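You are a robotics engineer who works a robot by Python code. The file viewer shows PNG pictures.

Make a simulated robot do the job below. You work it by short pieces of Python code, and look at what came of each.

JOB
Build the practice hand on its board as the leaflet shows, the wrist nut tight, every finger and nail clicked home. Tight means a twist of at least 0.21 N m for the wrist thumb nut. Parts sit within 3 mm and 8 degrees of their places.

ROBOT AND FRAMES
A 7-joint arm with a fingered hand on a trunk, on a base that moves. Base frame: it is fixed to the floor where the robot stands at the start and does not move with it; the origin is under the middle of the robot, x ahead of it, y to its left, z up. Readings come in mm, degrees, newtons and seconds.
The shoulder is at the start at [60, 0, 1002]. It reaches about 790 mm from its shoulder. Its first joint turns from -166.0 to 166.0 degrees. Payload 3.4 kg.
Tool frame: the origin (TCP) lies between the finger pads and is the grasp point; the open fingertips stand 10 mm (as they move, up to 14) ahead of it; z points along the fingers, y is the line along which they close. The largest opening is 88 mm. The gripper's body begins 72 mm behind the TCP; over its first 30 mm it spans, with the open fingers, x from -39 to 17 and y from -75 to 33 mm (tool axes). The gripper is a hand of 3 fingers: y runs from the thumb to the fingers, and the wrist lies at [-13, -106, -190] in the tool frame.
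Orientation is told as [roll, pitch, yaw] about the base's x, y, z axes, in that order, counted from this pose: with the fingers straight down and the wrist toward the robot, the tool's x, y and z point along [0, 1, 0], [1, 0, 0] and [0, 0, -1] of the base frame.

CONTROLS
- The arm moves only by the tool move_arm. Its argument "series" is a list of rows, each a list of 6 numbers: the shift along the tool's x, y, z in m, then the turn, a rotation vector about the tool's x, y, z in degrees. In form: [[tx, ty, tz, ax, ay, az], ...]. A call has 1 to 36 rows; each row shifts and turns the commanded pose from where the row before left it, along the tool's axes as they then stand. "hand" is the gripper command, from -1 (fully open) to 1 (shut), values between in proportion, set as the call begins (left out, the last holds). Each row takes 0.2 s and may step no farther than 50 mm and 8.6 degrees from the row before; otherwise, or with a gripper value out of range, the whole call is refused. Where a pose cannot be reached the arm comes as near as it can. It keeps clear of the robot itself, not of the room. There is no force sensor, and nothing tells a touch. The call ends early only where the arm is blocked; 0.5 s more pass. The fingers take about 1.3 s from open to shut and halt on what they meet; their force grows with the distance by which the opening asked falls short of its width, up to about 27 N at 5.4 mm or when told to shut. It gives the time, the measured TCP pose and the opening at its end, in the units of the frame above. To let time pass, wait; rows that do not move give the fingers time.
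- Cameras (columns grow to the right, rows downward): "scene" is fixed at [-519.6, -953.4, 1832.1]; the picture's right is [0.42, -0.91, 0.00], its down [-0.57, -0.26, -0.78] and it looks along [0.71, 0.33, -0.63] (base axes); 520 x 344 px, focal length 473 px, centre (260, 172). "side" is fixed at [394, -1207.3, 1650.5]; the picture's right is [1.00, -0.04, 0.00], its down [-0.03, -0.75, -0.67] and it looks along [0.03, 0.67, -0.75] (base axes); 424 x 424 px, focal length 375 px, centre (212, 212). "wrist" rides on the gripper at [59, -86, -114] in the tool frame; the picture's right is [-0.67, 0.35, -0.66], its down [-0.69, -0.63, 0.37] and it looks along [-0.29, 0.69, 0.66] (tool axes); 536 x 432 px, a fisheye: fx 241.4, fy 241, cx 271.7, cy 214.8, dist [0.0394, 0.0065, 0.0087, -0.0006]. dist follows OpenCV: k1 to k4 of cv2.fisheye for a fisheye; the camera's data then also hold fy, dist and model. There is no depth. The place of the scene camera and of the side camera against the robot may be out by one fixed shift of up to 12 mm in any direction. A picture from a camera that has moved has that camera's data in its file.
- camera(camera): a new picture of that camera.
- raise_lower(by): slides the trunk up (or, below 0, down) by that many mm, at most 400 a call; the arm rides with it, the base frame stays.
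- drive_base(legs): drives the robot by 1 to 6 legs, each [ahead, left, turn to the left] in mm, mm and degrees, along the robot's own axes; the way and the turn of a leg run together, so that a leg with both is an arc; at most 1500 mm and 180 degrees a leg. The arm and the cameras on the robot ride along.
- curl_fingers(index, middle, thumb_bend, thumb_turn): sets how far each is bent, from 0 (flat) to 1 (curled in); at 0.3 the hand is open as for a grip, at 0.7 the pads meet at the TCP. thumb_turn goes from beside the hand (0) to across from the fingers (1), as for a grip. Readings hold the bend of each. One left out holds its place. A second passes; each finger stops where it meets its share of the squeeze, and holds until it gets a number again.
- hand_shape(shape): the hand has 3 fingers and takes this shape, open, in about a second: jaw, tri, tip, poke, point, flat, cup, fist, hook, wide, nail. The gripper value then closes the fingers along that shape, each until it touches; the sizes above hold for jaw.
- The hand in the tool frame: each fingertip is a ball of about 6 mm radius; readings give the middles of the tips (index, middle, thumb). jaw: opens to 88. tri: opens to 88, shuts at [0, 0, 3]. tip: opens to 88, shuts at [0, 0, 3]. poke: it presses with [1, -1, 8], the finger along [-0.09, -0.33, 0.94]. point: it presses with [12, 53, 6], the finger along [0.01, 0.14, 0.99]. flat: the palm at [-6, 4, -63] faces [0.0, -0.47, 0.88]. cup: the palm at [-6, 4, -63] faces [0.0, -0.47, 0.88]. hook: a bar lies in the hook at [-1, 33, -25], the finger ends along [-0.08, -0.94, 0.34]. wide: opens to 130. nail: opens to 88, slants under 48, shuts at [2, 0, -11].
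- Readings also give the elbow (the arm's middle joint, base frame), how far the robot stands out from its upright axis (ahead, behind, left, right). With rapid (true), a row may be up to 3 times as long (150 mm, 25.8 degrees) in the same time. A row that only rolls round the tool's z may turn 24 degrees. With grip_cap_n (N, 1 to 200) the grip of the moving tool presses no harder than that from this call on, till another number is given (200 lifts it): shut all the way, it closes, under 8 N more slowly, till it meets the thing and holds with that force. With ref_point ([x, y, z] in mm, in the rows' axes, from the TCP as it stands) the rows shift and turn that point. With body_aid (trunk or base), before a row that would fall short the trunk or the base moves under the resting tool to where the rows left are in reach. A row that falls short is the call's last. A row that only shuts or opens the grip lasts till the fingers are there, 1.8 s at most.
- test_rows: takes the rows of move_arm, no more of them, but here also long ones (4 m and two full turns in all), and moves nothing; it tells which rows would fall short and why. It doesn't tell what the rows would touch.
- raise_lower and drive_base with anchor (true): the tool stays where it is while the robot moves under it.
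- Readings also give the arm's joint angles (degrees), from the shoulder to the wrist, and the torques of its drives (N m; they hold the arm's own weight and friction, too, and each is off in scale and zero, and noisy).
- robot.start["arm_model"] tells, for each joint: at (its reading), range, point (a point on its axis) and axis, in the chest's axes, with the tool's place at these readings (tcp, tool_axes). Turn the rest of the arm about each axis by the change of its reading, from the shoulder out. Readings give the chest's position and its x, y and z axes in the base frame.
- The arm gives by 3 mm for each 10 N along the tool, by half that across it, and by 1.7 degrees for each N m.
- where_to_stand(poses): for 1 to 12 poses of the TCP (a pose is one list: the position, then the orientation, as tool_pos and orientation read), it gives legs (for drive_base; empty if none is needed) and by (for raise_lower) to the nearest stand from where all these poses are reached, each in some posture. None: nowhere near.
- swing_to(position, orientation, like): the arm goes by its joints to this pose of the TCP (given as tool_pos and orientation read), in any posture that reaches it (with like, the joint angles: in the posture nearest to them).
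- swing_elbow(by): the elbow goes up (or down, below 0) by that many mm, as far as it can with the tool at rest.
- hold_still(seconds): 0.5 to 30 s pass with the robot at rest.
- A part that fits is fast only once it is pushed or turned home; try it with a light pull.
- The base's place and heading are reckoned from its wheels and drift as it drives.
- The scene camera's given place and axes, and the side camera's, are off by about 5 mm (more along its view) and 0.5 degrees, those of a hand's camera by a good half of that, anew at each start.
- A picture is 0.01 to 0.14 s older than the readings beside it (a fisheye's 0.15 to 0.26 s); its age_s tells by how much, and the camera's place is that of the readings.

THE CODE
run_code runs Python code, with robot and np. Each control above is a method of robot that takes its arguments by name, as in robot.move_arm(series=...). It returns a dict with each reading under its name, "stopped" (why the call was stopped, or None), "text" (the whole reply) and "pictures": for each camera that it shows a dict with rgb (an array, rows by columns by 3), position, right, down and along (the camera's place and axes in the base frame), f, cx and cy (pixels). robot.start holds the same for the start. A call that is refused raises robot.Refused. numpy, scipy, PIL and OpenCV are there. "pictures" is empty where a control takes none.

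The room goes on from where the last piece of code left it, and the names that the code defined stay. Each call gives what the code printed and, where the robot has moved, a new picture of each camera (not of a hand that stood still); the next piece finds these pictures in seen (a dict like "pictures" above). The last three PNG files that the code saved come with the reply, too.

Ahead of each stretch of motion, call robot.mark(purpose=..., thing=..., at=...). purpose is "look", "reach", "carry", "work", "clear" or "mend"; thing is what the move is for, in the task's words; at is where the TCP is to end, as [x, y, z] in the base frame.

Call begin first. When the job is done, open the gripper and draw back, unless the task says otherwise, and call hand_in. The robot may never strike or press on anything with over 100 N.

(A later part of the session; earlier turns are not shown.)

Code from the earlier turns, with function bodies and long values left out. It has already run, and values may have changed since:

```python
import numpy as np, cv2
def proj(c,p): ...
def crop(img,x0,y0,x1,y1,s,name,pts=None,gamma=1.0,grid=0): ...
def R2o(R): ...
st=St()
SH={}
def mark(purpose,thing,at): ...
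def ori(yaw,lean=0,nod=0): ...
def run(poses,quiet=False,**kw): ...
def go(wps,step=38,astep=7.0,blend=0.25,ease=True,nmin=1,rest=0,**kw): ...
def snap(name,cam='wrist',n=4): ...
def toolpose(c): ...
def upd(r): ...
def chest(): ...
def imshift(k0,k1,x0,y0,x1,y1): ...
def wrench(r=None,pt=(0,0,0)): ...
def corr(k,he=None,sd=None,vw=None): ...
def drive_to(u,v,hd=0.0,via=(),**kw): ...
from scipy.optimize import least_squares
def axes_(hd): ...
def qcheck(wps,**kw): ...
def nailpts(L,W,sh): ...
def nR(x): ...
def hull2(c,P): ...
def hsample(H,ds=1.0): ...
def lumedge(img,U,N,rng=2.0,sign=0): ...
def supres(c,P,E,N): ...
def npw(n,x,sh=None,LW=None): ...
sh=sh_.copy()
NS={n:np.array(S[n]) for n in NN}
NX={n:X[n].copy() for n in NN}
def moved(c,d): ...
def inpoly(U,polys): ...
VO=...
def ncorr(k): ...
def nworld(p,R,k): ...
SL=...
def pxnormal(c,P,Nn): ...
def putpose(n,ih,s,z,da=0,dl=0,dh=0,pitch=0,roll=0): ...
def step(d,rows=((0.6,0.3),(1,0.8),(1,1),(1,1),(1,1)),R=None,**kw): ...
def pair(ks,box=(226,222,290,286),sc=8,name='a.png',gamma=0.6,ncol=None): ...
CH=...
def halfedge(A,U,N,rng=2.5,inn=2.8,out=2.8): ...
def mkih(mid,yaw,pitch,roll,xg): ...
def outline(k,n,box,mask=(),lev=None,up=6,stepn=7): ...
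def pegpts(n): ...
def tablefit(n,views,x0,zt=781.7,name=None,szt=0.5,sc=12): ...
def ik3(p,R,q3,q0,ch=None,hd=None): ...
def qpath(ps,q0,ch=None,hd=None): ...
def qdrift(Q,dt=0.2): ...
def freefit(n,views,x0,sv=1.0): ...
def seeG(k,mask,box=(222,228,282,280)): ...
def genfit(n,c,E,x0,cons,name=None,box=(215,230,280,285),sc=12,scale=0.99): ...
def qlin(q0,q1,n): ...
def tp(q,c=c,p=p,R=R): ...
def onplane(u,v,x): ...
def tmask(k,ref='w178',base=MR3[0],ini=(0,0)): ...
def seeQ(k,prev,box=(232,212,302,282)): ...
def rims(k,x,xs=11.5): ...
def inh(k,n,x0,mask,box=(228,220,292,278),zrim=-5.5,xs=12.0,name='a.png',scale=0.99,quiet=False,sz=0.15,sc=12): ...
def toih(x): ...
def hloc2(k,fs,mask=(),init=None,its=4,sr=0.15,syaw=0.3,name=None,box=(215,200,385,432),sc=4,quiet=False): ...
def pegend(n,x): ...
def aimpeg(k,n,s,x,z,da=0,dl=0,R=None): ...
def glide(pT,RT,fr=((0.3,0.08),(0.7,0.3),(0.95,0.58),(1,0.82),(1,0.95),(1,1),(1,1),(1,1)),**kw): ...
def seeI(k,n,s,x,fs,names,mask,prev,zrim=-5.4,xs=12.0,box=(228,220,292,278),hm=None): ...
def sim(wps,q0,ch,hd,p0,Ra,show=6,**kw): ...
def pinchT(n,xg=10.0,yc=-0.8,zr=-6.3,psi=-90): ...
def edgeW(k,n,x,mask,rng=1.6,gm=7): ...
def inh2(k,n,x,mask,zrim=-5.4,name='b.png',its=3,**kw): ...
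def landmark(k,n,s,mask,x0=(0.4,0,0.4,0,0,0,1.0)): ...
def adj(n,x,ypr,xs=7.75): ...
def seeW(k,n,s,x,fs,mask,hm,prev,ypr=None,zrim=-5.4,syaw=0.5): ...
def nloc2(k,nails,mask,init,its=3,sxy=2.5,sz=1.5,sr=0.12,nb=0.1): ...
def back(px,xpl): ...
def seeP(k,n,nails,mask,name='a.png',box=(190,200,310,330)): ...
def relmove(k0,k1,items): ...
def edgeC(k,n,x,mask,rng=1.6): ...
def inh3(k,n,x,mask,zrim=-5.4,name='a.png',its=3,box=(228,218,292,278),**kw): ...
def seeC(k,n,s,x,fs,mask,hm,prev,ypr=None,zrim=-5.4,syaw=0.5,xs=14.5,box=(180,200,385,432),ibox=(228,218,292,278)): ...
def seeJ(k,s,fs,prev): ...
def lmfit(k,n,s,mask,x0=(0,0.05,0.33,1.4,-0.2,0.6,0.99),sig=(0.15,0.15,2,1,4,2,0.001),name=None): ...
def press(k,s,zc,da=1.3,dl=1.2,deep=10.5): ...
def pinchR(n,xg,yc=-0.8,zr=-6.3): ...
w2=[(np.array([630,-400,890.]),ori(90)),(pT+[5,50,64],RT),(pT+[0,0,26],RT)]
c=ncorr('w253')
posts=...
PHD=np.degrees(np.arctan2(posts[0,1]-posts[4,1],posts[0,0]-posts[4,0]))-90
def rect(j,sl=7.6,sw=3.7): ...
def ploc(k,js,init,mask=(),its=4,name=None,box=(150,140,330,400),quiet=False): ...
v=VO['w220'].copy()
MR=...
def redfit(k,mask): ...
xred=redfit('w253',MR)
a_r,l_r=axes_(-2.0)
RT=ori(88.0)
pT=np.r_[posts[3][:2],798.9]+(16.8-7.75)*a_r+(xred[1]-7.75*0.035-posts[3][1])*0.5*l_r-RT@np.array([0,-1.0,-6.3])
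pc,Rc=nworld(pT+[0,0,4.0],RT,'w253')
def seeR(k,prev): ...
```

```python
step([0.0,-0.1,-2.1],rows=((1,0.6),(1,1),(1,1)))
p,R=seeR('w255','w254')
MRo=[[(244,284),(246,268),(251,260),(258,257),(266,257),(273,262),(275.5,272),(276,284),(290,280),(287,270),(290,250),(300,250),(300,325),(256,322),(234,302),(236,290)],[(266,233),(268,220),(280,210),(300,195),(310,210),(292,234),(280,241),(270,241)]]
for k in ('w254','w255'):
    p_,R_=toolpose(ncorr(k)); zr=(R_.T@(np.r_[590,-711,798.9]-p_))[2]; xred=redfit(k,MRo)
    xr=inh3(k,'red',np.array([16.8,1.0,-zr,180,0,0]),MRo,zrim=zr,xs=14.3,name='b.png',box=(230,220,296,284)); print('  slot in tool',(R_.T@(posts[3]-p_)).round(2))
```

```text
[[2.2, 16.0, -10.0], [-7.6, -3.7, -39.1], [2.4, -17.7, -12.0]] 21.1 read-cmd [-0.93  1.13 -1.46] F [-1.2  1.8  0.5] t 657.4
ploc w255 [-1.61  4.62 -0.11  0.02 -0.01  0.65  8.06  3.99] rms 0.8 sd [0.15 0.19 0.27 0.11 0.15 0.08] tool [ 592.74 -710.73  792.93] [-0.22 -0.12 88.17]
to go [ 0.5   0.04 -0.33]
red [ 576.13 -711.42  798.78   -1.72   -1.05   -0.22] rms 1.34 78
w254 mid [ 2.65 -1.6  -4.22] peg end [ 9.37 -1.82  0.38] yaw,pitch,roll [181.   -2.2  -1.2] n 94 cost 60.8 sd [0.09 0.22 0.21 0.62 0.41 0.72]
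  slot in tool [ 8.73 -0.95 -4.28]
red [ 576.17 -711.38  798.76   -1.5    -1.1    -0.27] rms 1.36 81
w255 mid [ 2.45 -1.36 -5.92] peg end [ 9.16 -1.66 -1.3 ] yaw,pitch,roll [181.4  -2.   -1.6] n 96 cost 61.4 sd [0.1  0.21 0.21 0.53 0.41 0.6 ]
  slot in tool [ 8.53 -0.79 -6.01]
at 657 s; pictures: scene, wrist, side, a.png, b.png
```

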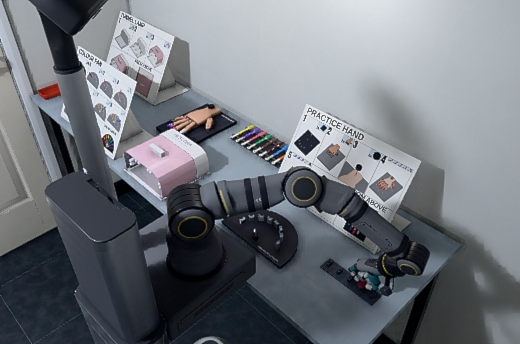

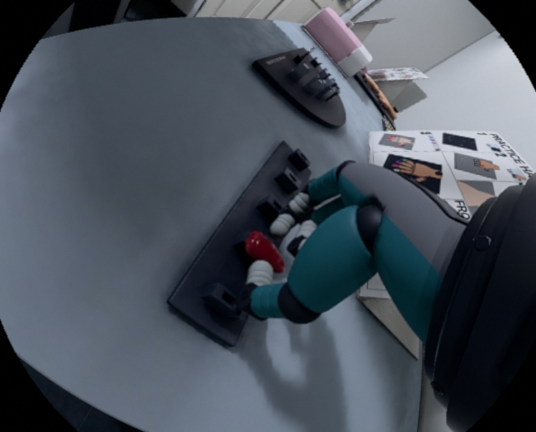

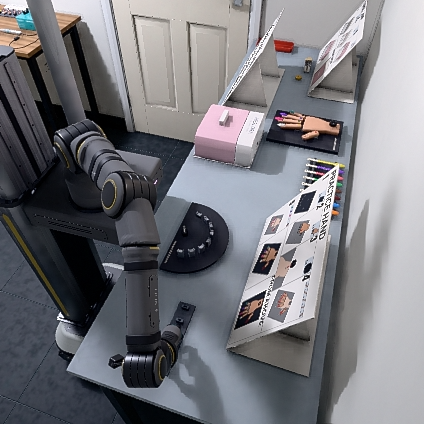

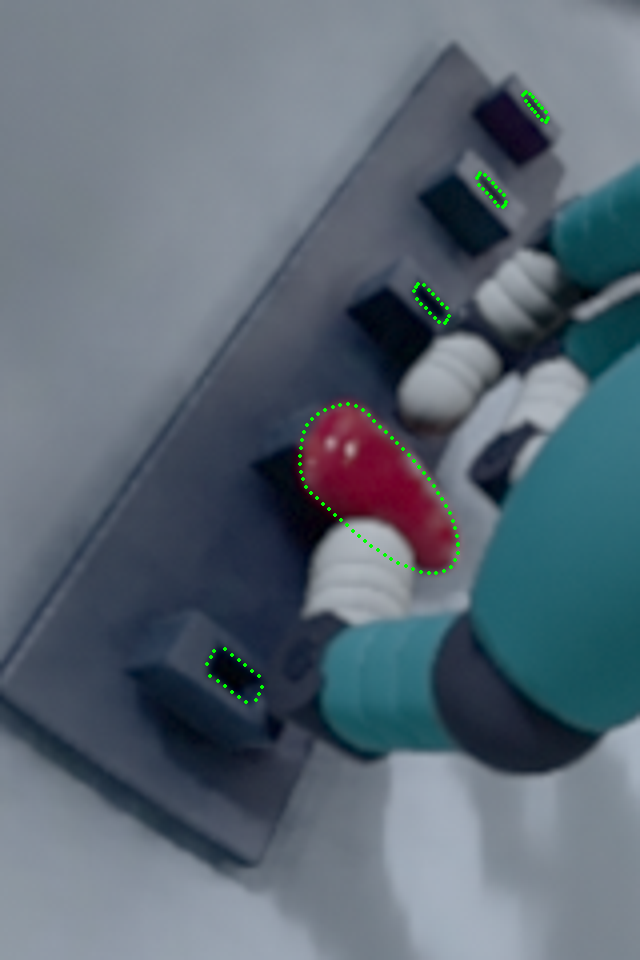

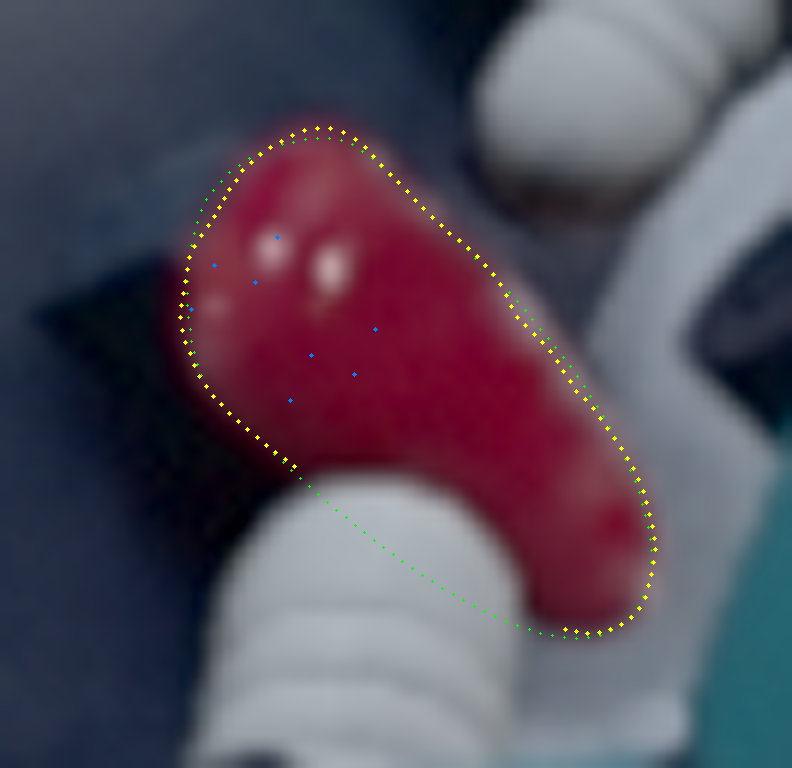

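```python
run([(st.cp+[0,0,-0.2],st.cR)]*5,quiet=True,hand=1-2*6.8/88,grip_cap_n=8)
snap('w256'); print(st.r['fingertips'],st.r['width'],'read-cmd',np.round(st.p-st.cp,2),'F',wrench()[0].round(1))
MRc=[[(247,280),(249,260),(255,252),(263,249),(271,252),(276,259),(278,270),(278,277),(288,277),(287,268),(290,250),(300,250),(300,325),(256,322),(238,298),(240,284)],[(263,236),(266,222),(280,210),(300,195),(310,210),(292,238),(280,246),(268,246)]]
xr2=inh3('w256','red',xr,MRc,zrim=-6.0,xs=14.3,name='a.png',box=(230,220,296,284))
pair(['w255','w256'],box=(222,212,312,302),sc=7,name='b.png',gamma=0.6)
```

```text
[[1.8, 9.7, -10.0], [-6.7, -2.6, -45.3], [2.1, -14.2, -12.3]] 11.0 read-cmd [-0.11  2.7   1.04] F [-0.5  2.2  3.7]
w256 mid [ 3.23 -0.84 -5.96] peg end [ 9.89 -0.59 -1.27] yaw,pitch,roll [183.3  -1.    7.4] n 76 cost 43.5 sd [0.09 0.22 0.21 0.53 0.4  0.98]
at 659 s; pictures: scene, wrist, side, a.png, b.png
```

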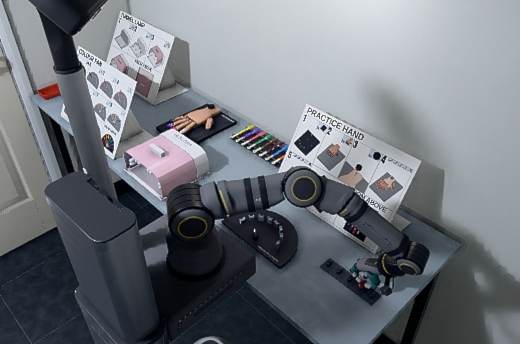

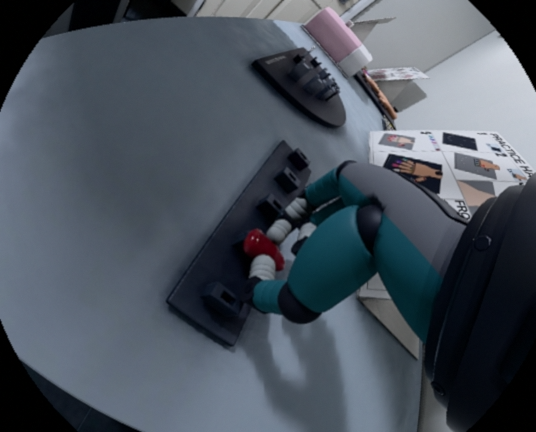

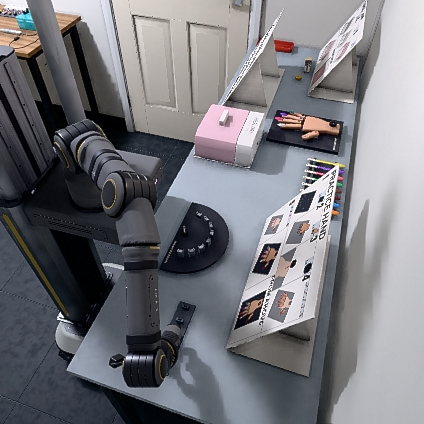

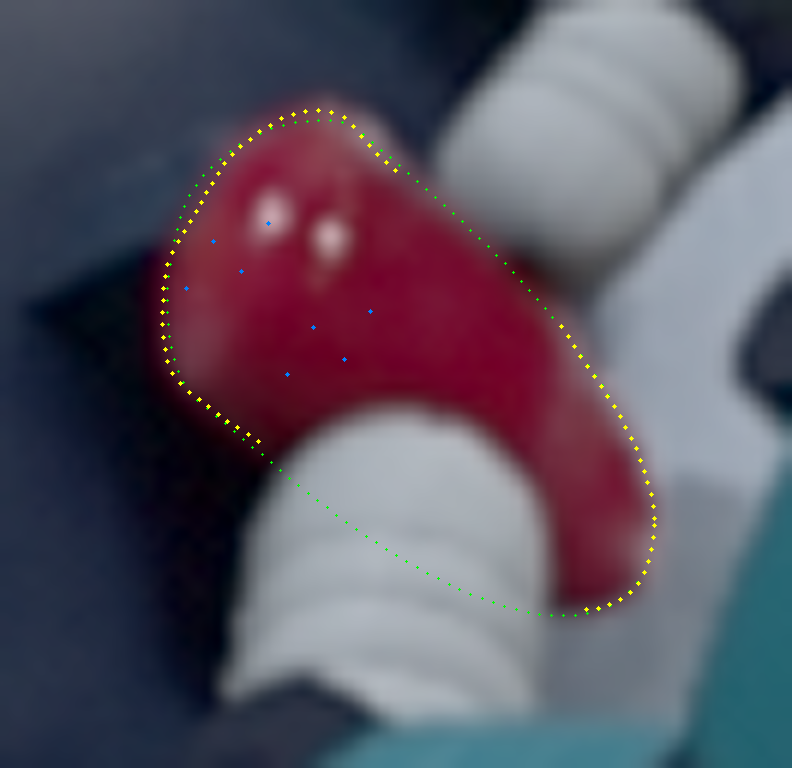

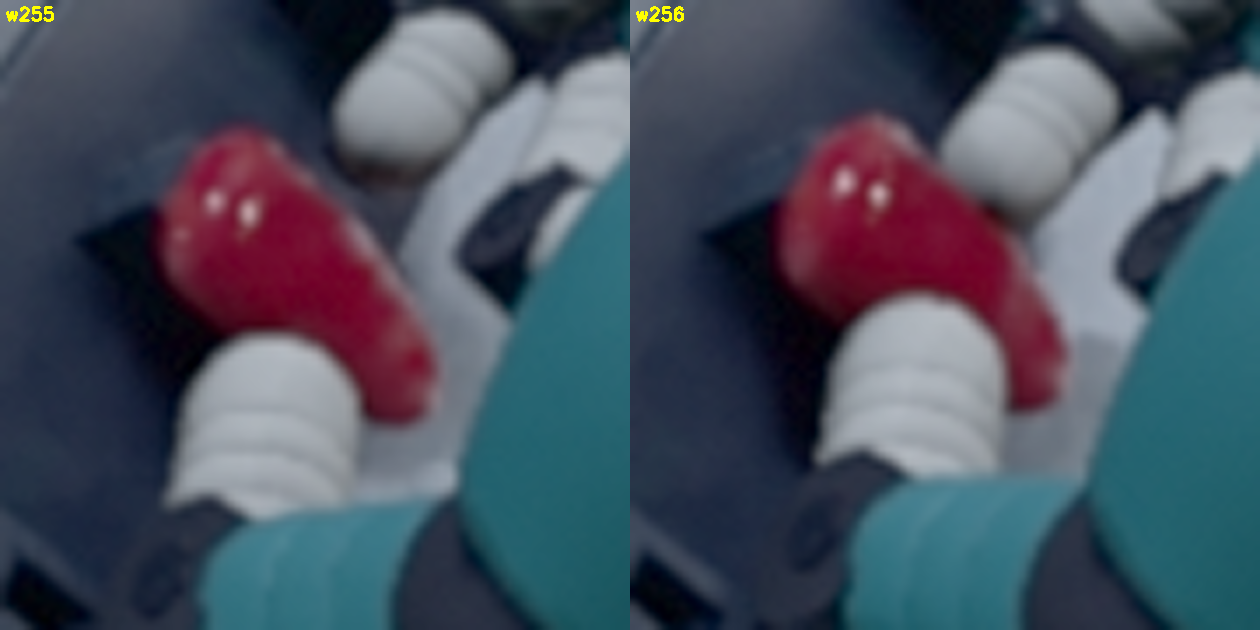

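```python
mark('carry','red nail',SL['t'][0]+[0,0,-4])
pa=st.cp.copy()
run([(pa+[0,0,z],st.cR) for z in (0.8,1.6,2.4,3.2,3.6,3.6,3.6,3.6,3.6,3.6,3.6,3.6)],quiet=True)
snap('w257'); print(st.r['fingertips'],st.r['width'],'read-cmd',np.round(st.p-st.cp,2),'F',wrench()[0].round(1))
p,R=ploc('w257',[0,1,2,4],VO['w255'],mask=MR+[[(275,195),(300,175),(340,150),(340,230),(290,230)]])
xr3=inh3('w257','red',xr2,MRc,zrim=-5.4,xs=14.3,name='a.png',box=(230,220,296,284))
pair(['w256','w257'],box=(222,212,312,302),sc=7,name='b.png',gamma=0.6)
```

```text
[[3.2, 9.3, -10.8], [-6.7, -2.6, -45.3], [2.4, -12.6, -10.9]] 9.4 read-cmd [-0.93  1.13 -0.36] F [-0.1  0.2 -0.2]
ploc w257 [-1.46  4.48 -0.75 -0.   -0.01  0.73  8.22  3.95] rms 0.79 sd [0.13 0.17 0.25 0.1  0.15 0.07] tool [ 593.65 -710.4   794.81] [-0.3  -0.07 88.28]
w257 mid [ 4.18 -1.94 -5.34] peg end [10.9  -2.   -0.72] yaw,pitch,roll [181.6  -2.    1.5] n 80 cost 37.6 sd [0.09 0.23 0.22 0.66 0.42 0.71]
at 662 s; pictures: scene, wrist, side, a.png, b.png
```

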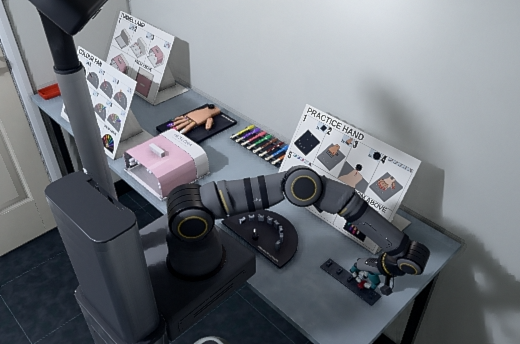

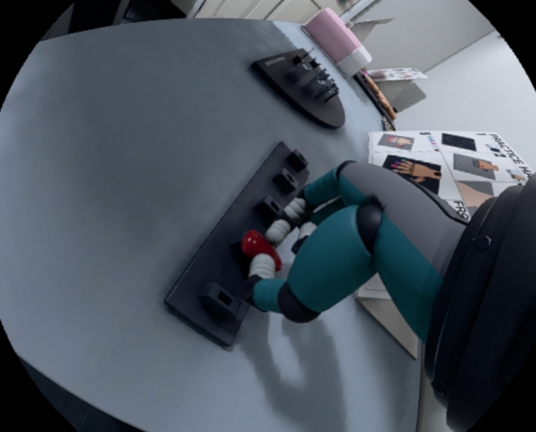

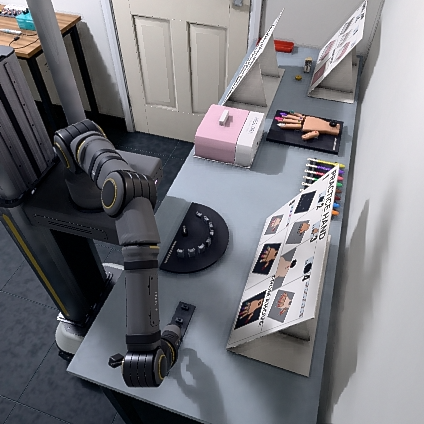

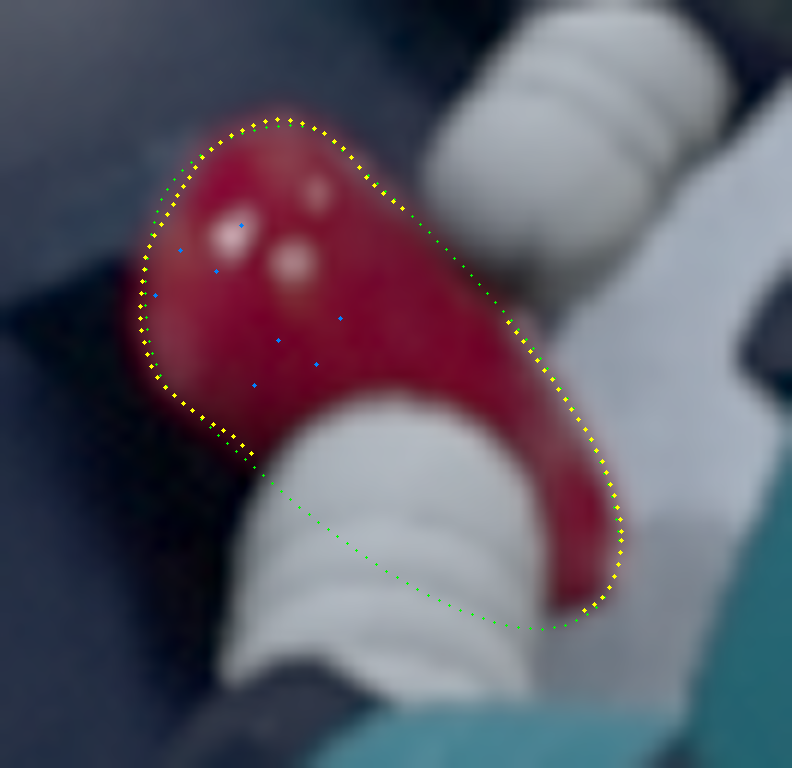

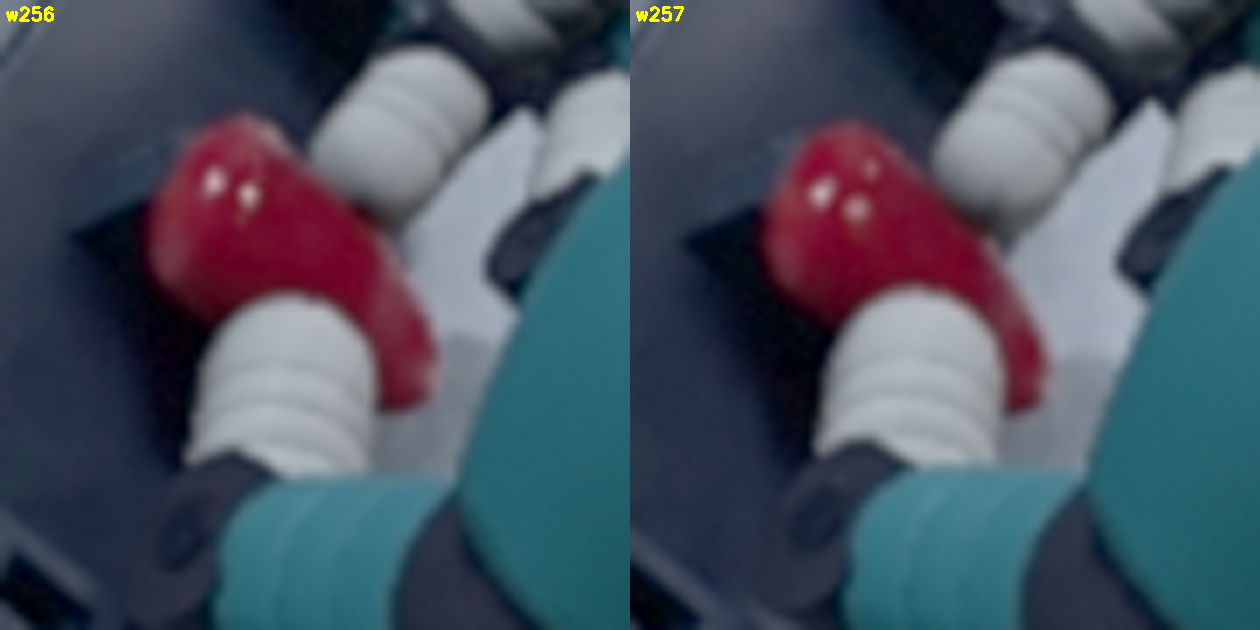

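```python
pa=st.cp.copy()
run([(pa+[0,0,z],st.cR) for z in (0.6,1.2,1.8,2.4,2.6,2.6,2.6,2.6,2.6,2.6)],quiet=True)
snap('w258'); print(st.r['fingertips'],st.r['width'],'read-cmd',np.round(st.p-st.cp,2),'F',wrench()[0].round(1))
p,R=ploc('w258',[0,1,2,4],VO['w257'],mask=MR+[[(275,195),(300,175),(340,150),(340,230),(290,230)]])
xr4=inh3('w258','red',xr3,MRc,zrim=-4.3,xs=14.3,name='a.png',box=(230,220,296,284))
pair(['w257','w258'],box=(222,212,312,302),sc=7,name='b.png',gamma=0.6)
```

```text
[[3.2, 9.3, -10.8], [-6.7, -2.6, -45.3], [2.4, -12.6, -10.9]] 9.4 read-cmd [-0.42 -0.28 -0.56] F [-0.6  1.1  0.1]
ploc w258 [-1.43  4.18 -0.9  -0.07 -0.    0.74  8.27  3.88] rms 0.81 sd [0.13 0.17 0.27 0.11 0.15 0.07] tool [ 593.99 -711.48  797.96] [-0.27 -0.08 88.31]
w258 mid [ 3.77 -1.01 -4.26] peg end [10.41 -1.03  0.45] yaw,pitch,roll [181.1  -1.2   1.3] n 80 cost 31.0 sd [0.09 0.21 0.21 0.59 0.41 0.68]
at 664 s; pictures: scene, wrist, side, a.png, b.png
```

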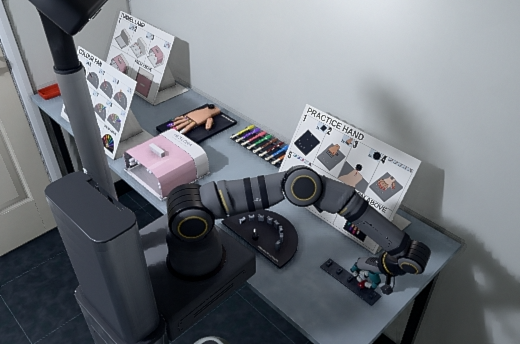

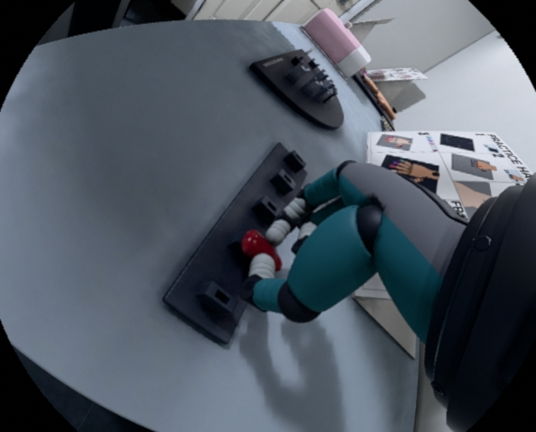

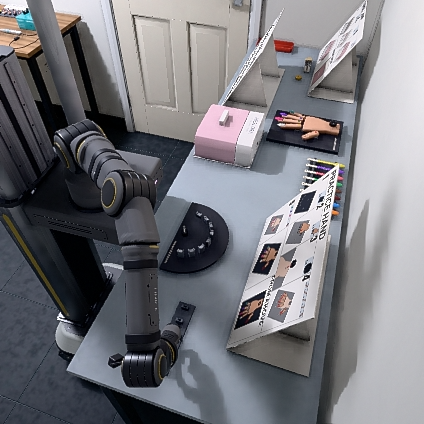

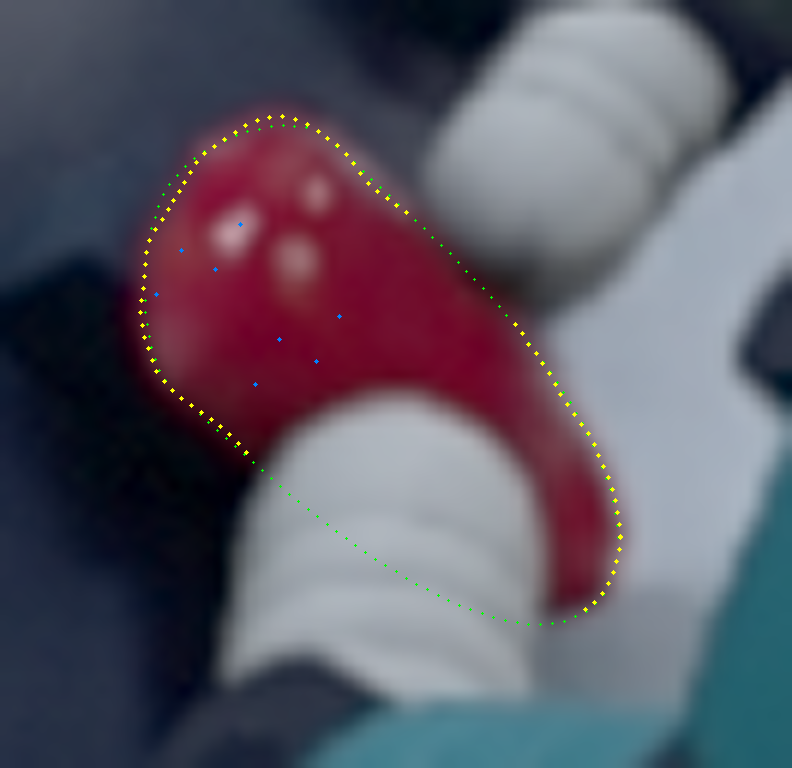

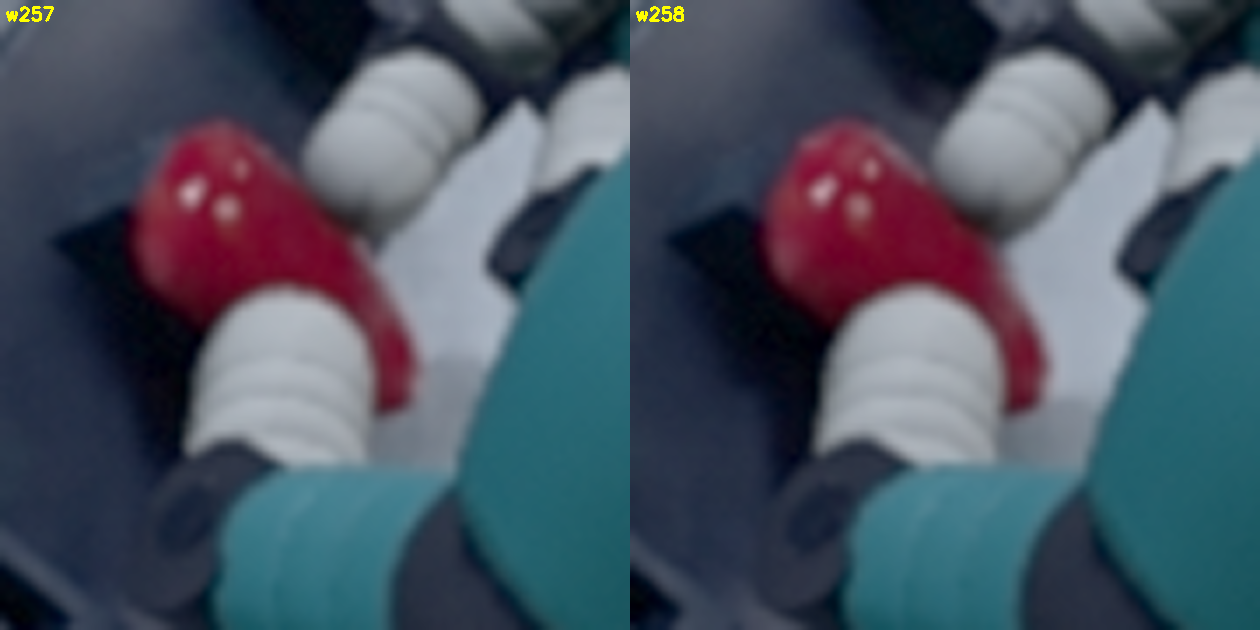

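```python
pa=st.cp.copy()
run([(pa+[0,0,z],st.cR) for z in (0.8,2,3.5,5.5,7.5,9,10,10,10,10,10,10,10,10,10,10)],quiet=True)
snap('w259'); print(st.r['fingertips'],st.r['width'],'read-cmd',np.round(st.p-st.cp,2),st.r['time_s'])
xr=inh3('w259','red',xr4,MRc,zrim=-4.7,xs=14.3,name='a.png',box=(230,220,296,284))
pair(['w258','w259'],box=(222,212,312,302),sc=7,name='b.png',gamma=0.6)
```

```text
[[3.2, 9.3, -10.8], [-6.7, -2.6, -45.3], [2.4, -12.6, -10.9]] 9.4 read-cmd [-0.25  1.59 -1.66] 667.1
w259 mid [ 3.91 -1.35 -4.65] peg end [10.58 -1.38  0.03] yaw,pitch,roll [181.4  -1.4   1.5] n 80 cost 48.3 sd [0.09 0.22 0.21 0.67 0.44 0.76]
at 667 s; pictures: scene, wrist, side, a.png, b.png
```

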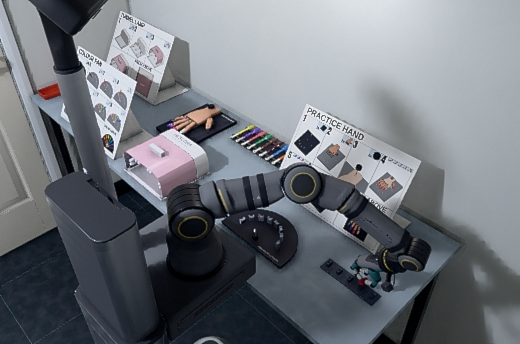

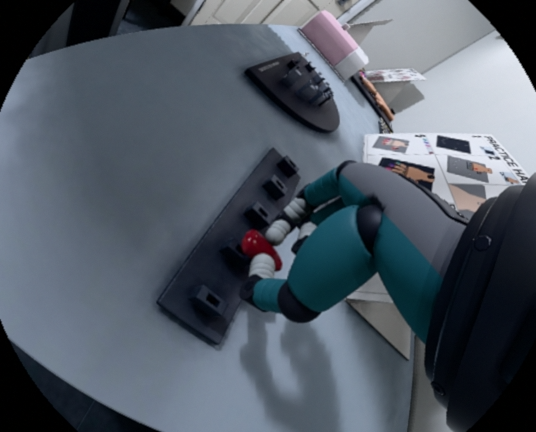

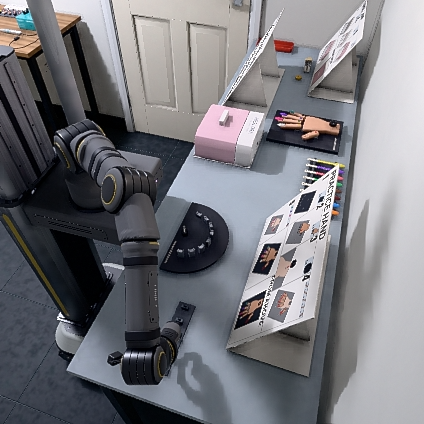

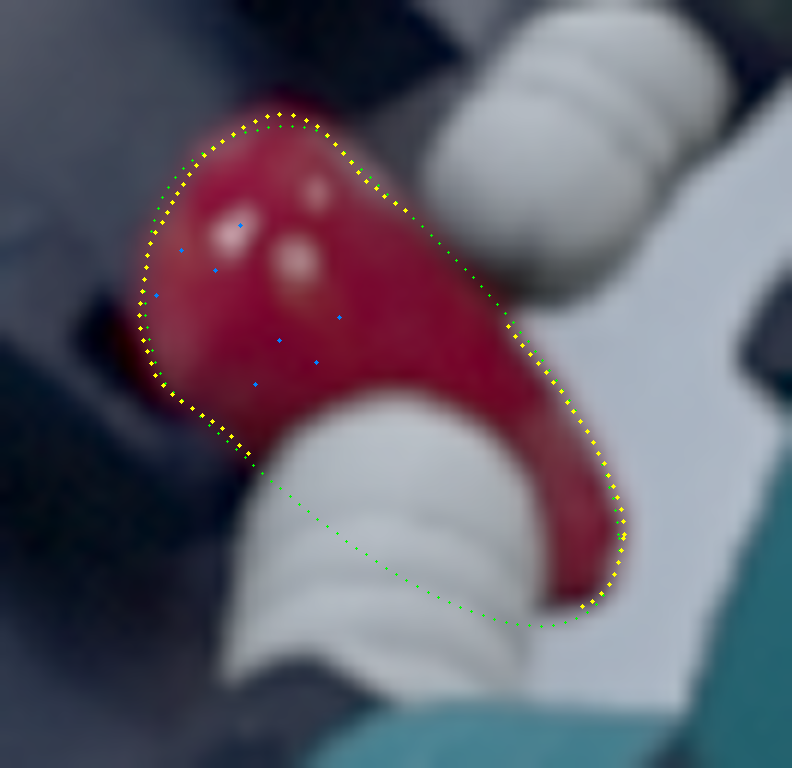

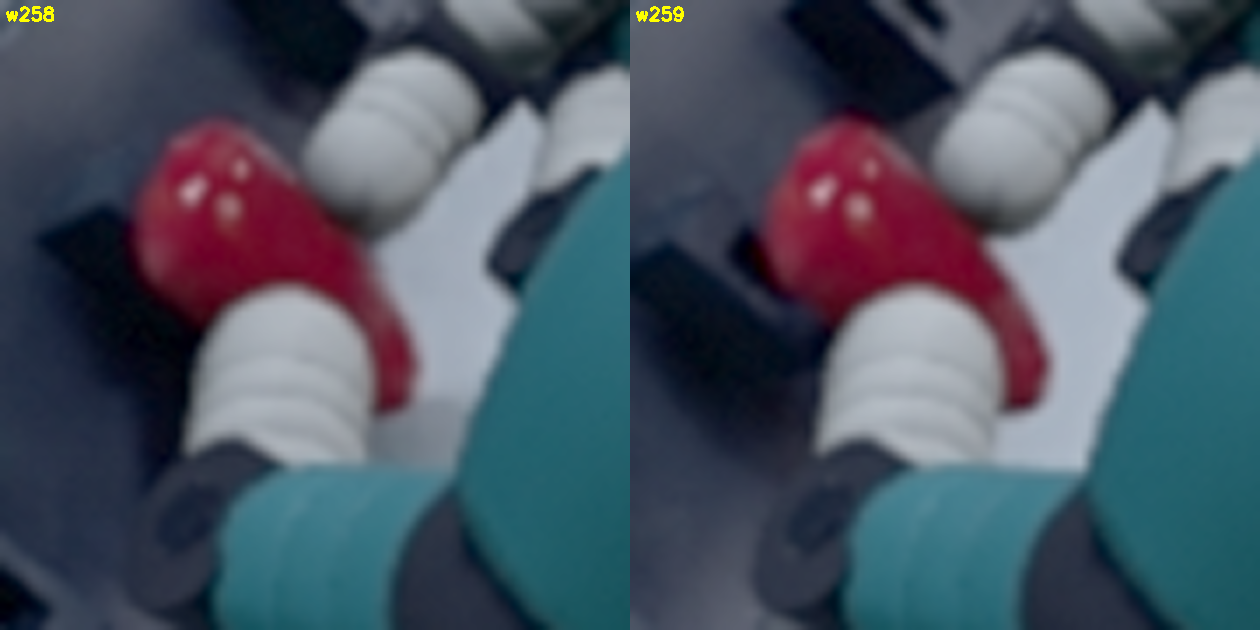

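```python
w3=[(st.cp+[4,18,16],ori(86)),(np.array([620,-600,842.]),ori(68)),(np.array([678,-400,848.]),ori(25))]
print(qcheck(w3,step=22,astep=4.2))
go(w3,step=22,astep=4.2,quiet=True)
snap('w260'); print(st.r['fingertips'],st.r['width'],st.r['time_s'],st.q,st.p-st.cp,st.r['stopped'])
xr=inh3('w260','red',xr,MRc,zrim=-4.7,xs=14.3,name='a.png',box=(230,220,296,284))
pair(['w259','w260'],box=(222,212,312,302),sc=7,name='b.png',gamma=0.6)
ch,hd=chest(); print(qcheck([(st.cp+[0,299,1],st.cR)],q=st.q,ch=ch+[0,299,0],hd=hd,p0=st.cp+[0,299,0],Ra=st.cR))
```

```text
("min clearance 62 ('hand', 'leaf') at [678.0, -400.0, 848.0] | end 62 ('hand', 'leaf') ik err 0.0 q [-16.  29. -25. 128. -72. -29.  51.] elbow [ 429. -385. 1297.]", array([-16.16,  29.02, -25.36, 127.7 , -71.5 , -29.49,  50.91]))
[[3.2, 9.3, -10.8], [-6.7, -2.6, -45.3], [2.4, -12.6, -10.9]] 9.3 671.9 [-15.3  29.2 -24.6 127.3 -72.1 -29.3  51.3] [-0.26  0.05 -3.05] None
w260 mid [ 3.55 -1.34 -4.61] peg end [10.06 -2.51  0.15] yaw,pitch,roll [185.   -0.4  -7.1] n 81 cost 48.4 sd [0.1  0.23 0.23 0.59 0.44 0.67]
("min clearance 83 ('hand', 'lamp') at [678.0, -101.0, 849.0] | end 83 ('hand', 'lamp') ik err 0.0 q [-15.  28. -25. 128. -73. -29.  52.] elbow [ 426.  -87. 1297.]", array([-15.32,  28.39, -24.77, 127.58, -72.85, -29.08,  51.77]))
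at 672 s; pictures: scene, wrist, side, a.png, b.png
```

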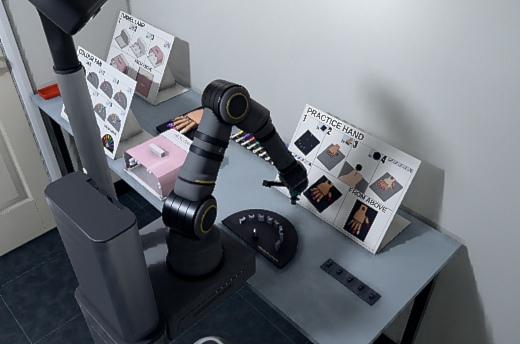

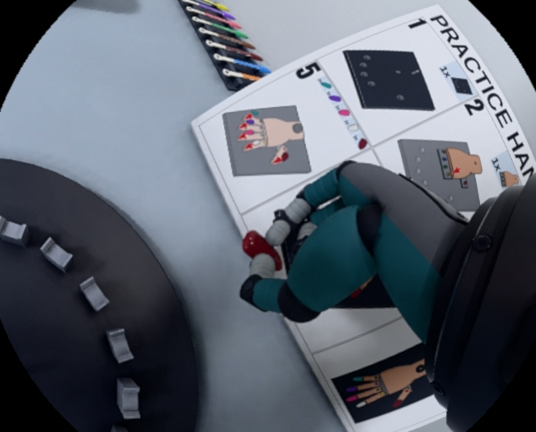

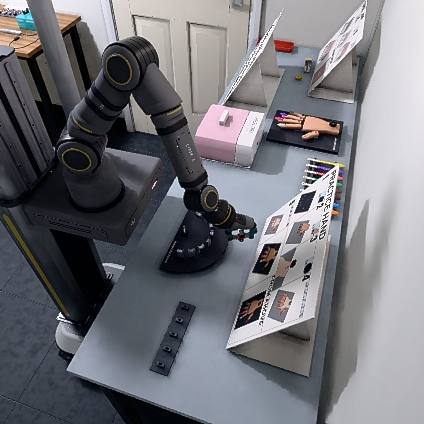

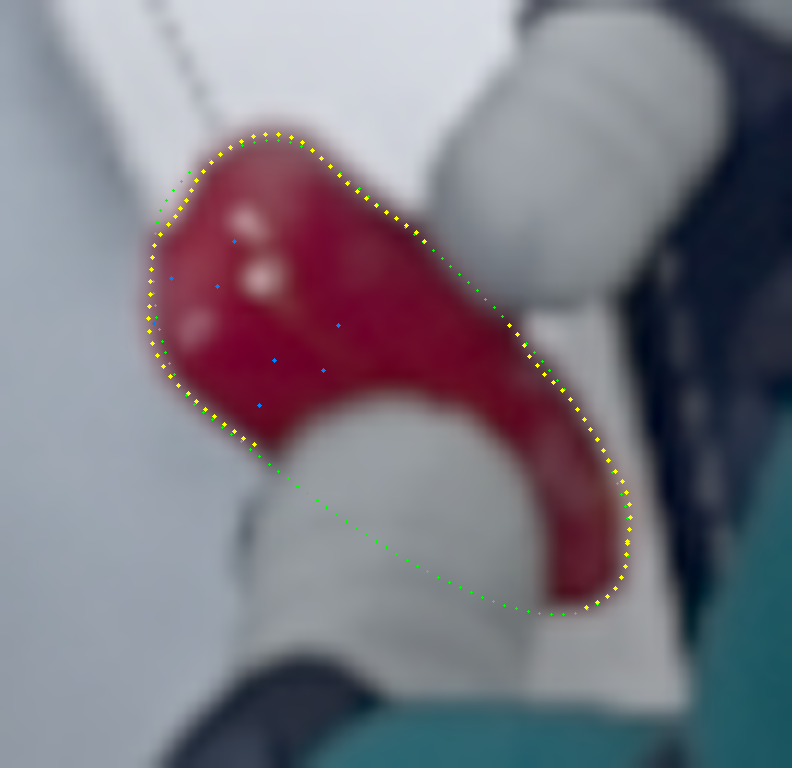

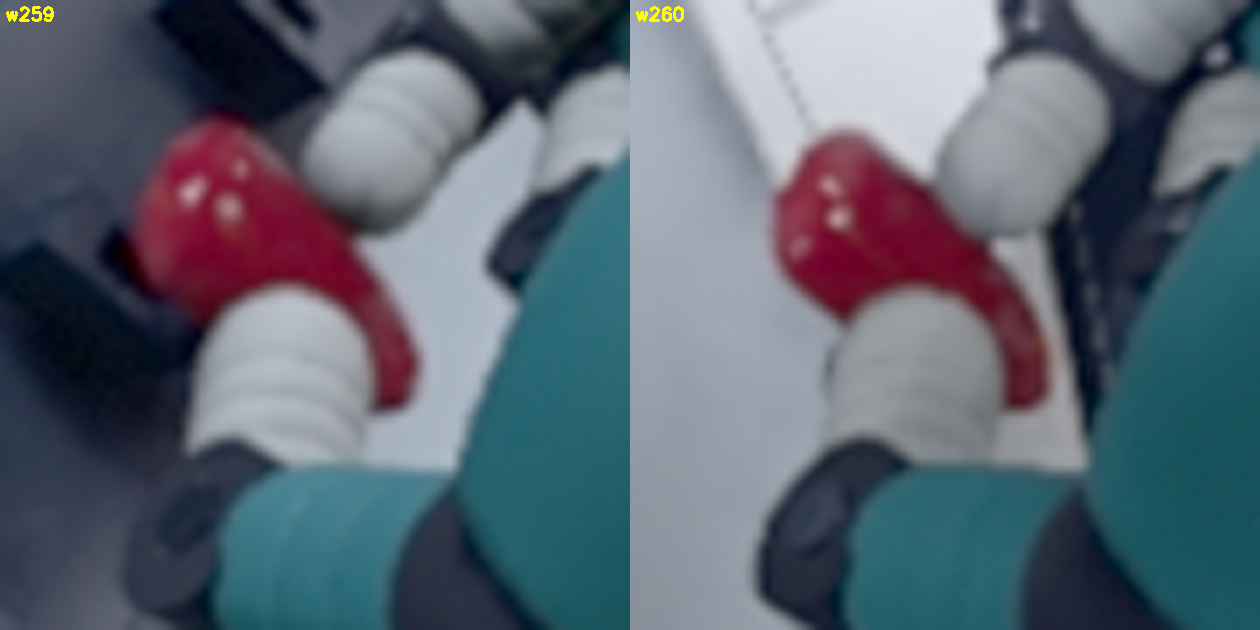

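```python
upd(robot.hold_still(seconds=1.2))
snap('w261'); print(st.r['fingertips'],st.r['width'],st.r['time_s'])
xr=inh3('w261','red',xr,MRc,zrim=-4.7,xs=14.3,name=None,box=(230,220,296,284))
print(imshift('w260','w261',238,226,264,252),imshift('w260','w261',274,250,286,274))
pair(['w260','w261'],box=(222,212,312,302),sc=7,name='b.png',gamma=0.6)
```

```text
[[3.2, 9.3, -10.8], [-6.7, -2.6, -45.3], [2.4, -12.6, -10.9]] 9.3 673.1
w261 mid [ 3.52 -1.3  -4.61] peg end [10.01 -2.52  0.18] yaw,pitch,roll [185.2  -0.2  -7.4] n 81 cost 53.1 sd [0.1  0.22 0.23 0.57 0.45 0.68]
(array([-0.05,  0.04]), 0.999) (array([-0.6 , -0.12]), 0.953)
at 673 s; pictures: scene, wrist, side, b.png
```

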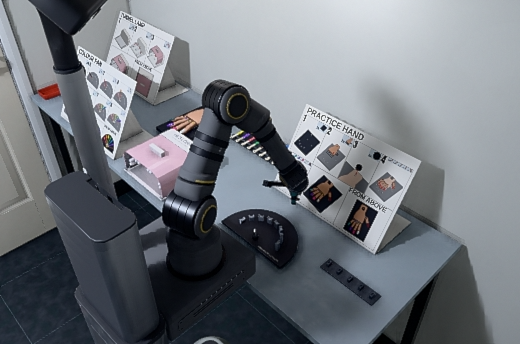

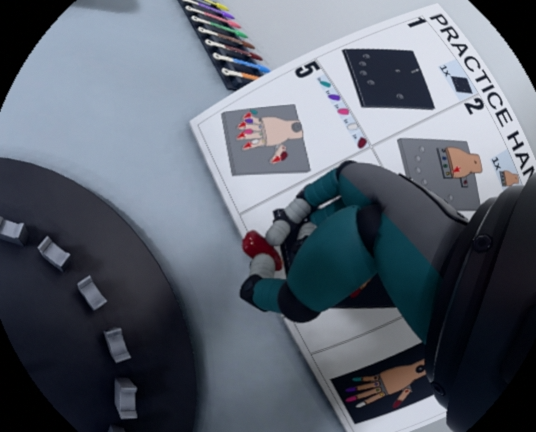

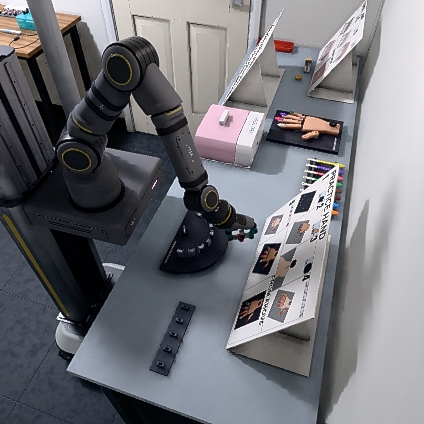

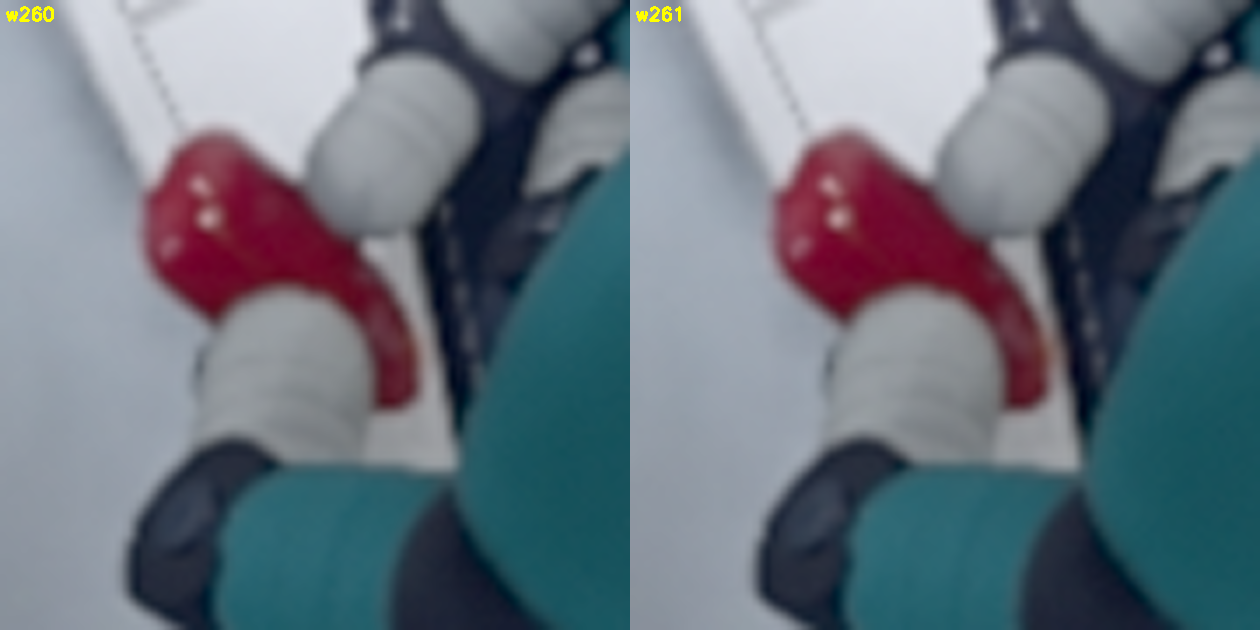

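```python
drive_to(212.0,-118,hd=0.7)
snap('w262'); print(st.r['fingertips'],st.r['width'],st.r['time_s'],st.q,st.p,st.cp,st.r['stopped'])
xr=inh3('w262','red',xr,MRc,zrim=-4.7,xs=14.3,name='a.png',box=(230,220,296,284))
pair(['w261','w262'],box=(222,212,312,302),sc=7,name='b.png',gamma=0.6)
YR=[182.0,0.5,-2.0]; xa=adj('red',xr,YR); pH,RH=putpose('red',toih(xa),'t',21); print(pH,R2o(RH))
w4=[(np.array([748,45,858.]),ori(-22)),(pH+[-3,-12,12],RH),(pH,RH)]
print(qcheck(w4,step=20,astep=4.2)); print(qcheck(w4+[(pH-[0,0,22],RH)],step=20,astep=4.2))
```

```text
t 675.4 stop None p [672.14 -93.1  845.75] o [ 0.2  0.  25.4] w 9.3 nail bend [0.74, 0.97, 0.5, 1.0]
   q [-15.3  29.2 -24.6 127.3 -72.1 -29.3  51.3] elbow [ 422.55  -78.98 1293.  ] base [ 210.33 -109.86] 0.2 chest z 1080.6 tq [-0.25, -8.0, -0.8, -3.4, 0.19, -0.41, 0.03]
   base now [ 210.37 -113.88] 0.7046182124954227
[[3.2, 9.3, -10.8], [-6.7, -2.6, -45.3], [2.4, -12.6, -10.9]] 9.3 675.4 [-15.3  29.2 -24.6 127.3 -72.1 -29.3  51.3] [672.14 -93.1  845.75] [673.87 -93.32 845.81] None
w262 mid [ 3.59 -1.31 -4.62] peg end [10.21 -2.1   0.07] yaw,pitch,roll [183.3  -1.2  -4.8] n 80 cost 40.7 sd [0.09 0.24 0.23 0.66 0.45 0.66]
[775.05 138.76 834.26] [  0.57  -1.98 -51.45]
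("min clearance 46 ('fore', 'fanleaf') at [775.0, 139.0, 834.0] | end 46 ('fore', 'fanleaf') ik err 0.0 q [-53.  71. -33.  56.  -9.  59.  98.] elbow [ 437.   86. 1141.]", array([-53.07,  70.85, -33.14,  55.7 ,  -9.24,  58.81,  98.04]))
("min clearance 46 ('fore', 'fanleaf') at [775.0, 138.0, 820.0] | end 46 ('fore', 'fanleaf') ik err 0.0 q [-53.  74. -33.  54.  -9.  58.  99.] elbow [ 441.   86. 1127.]", array([-52.53,  74.  , -32.76,  53.97,  -8.98,  57.77,  99.31]))
at 675 s; pictures: scene, wrist, side, a.png, b.png
```

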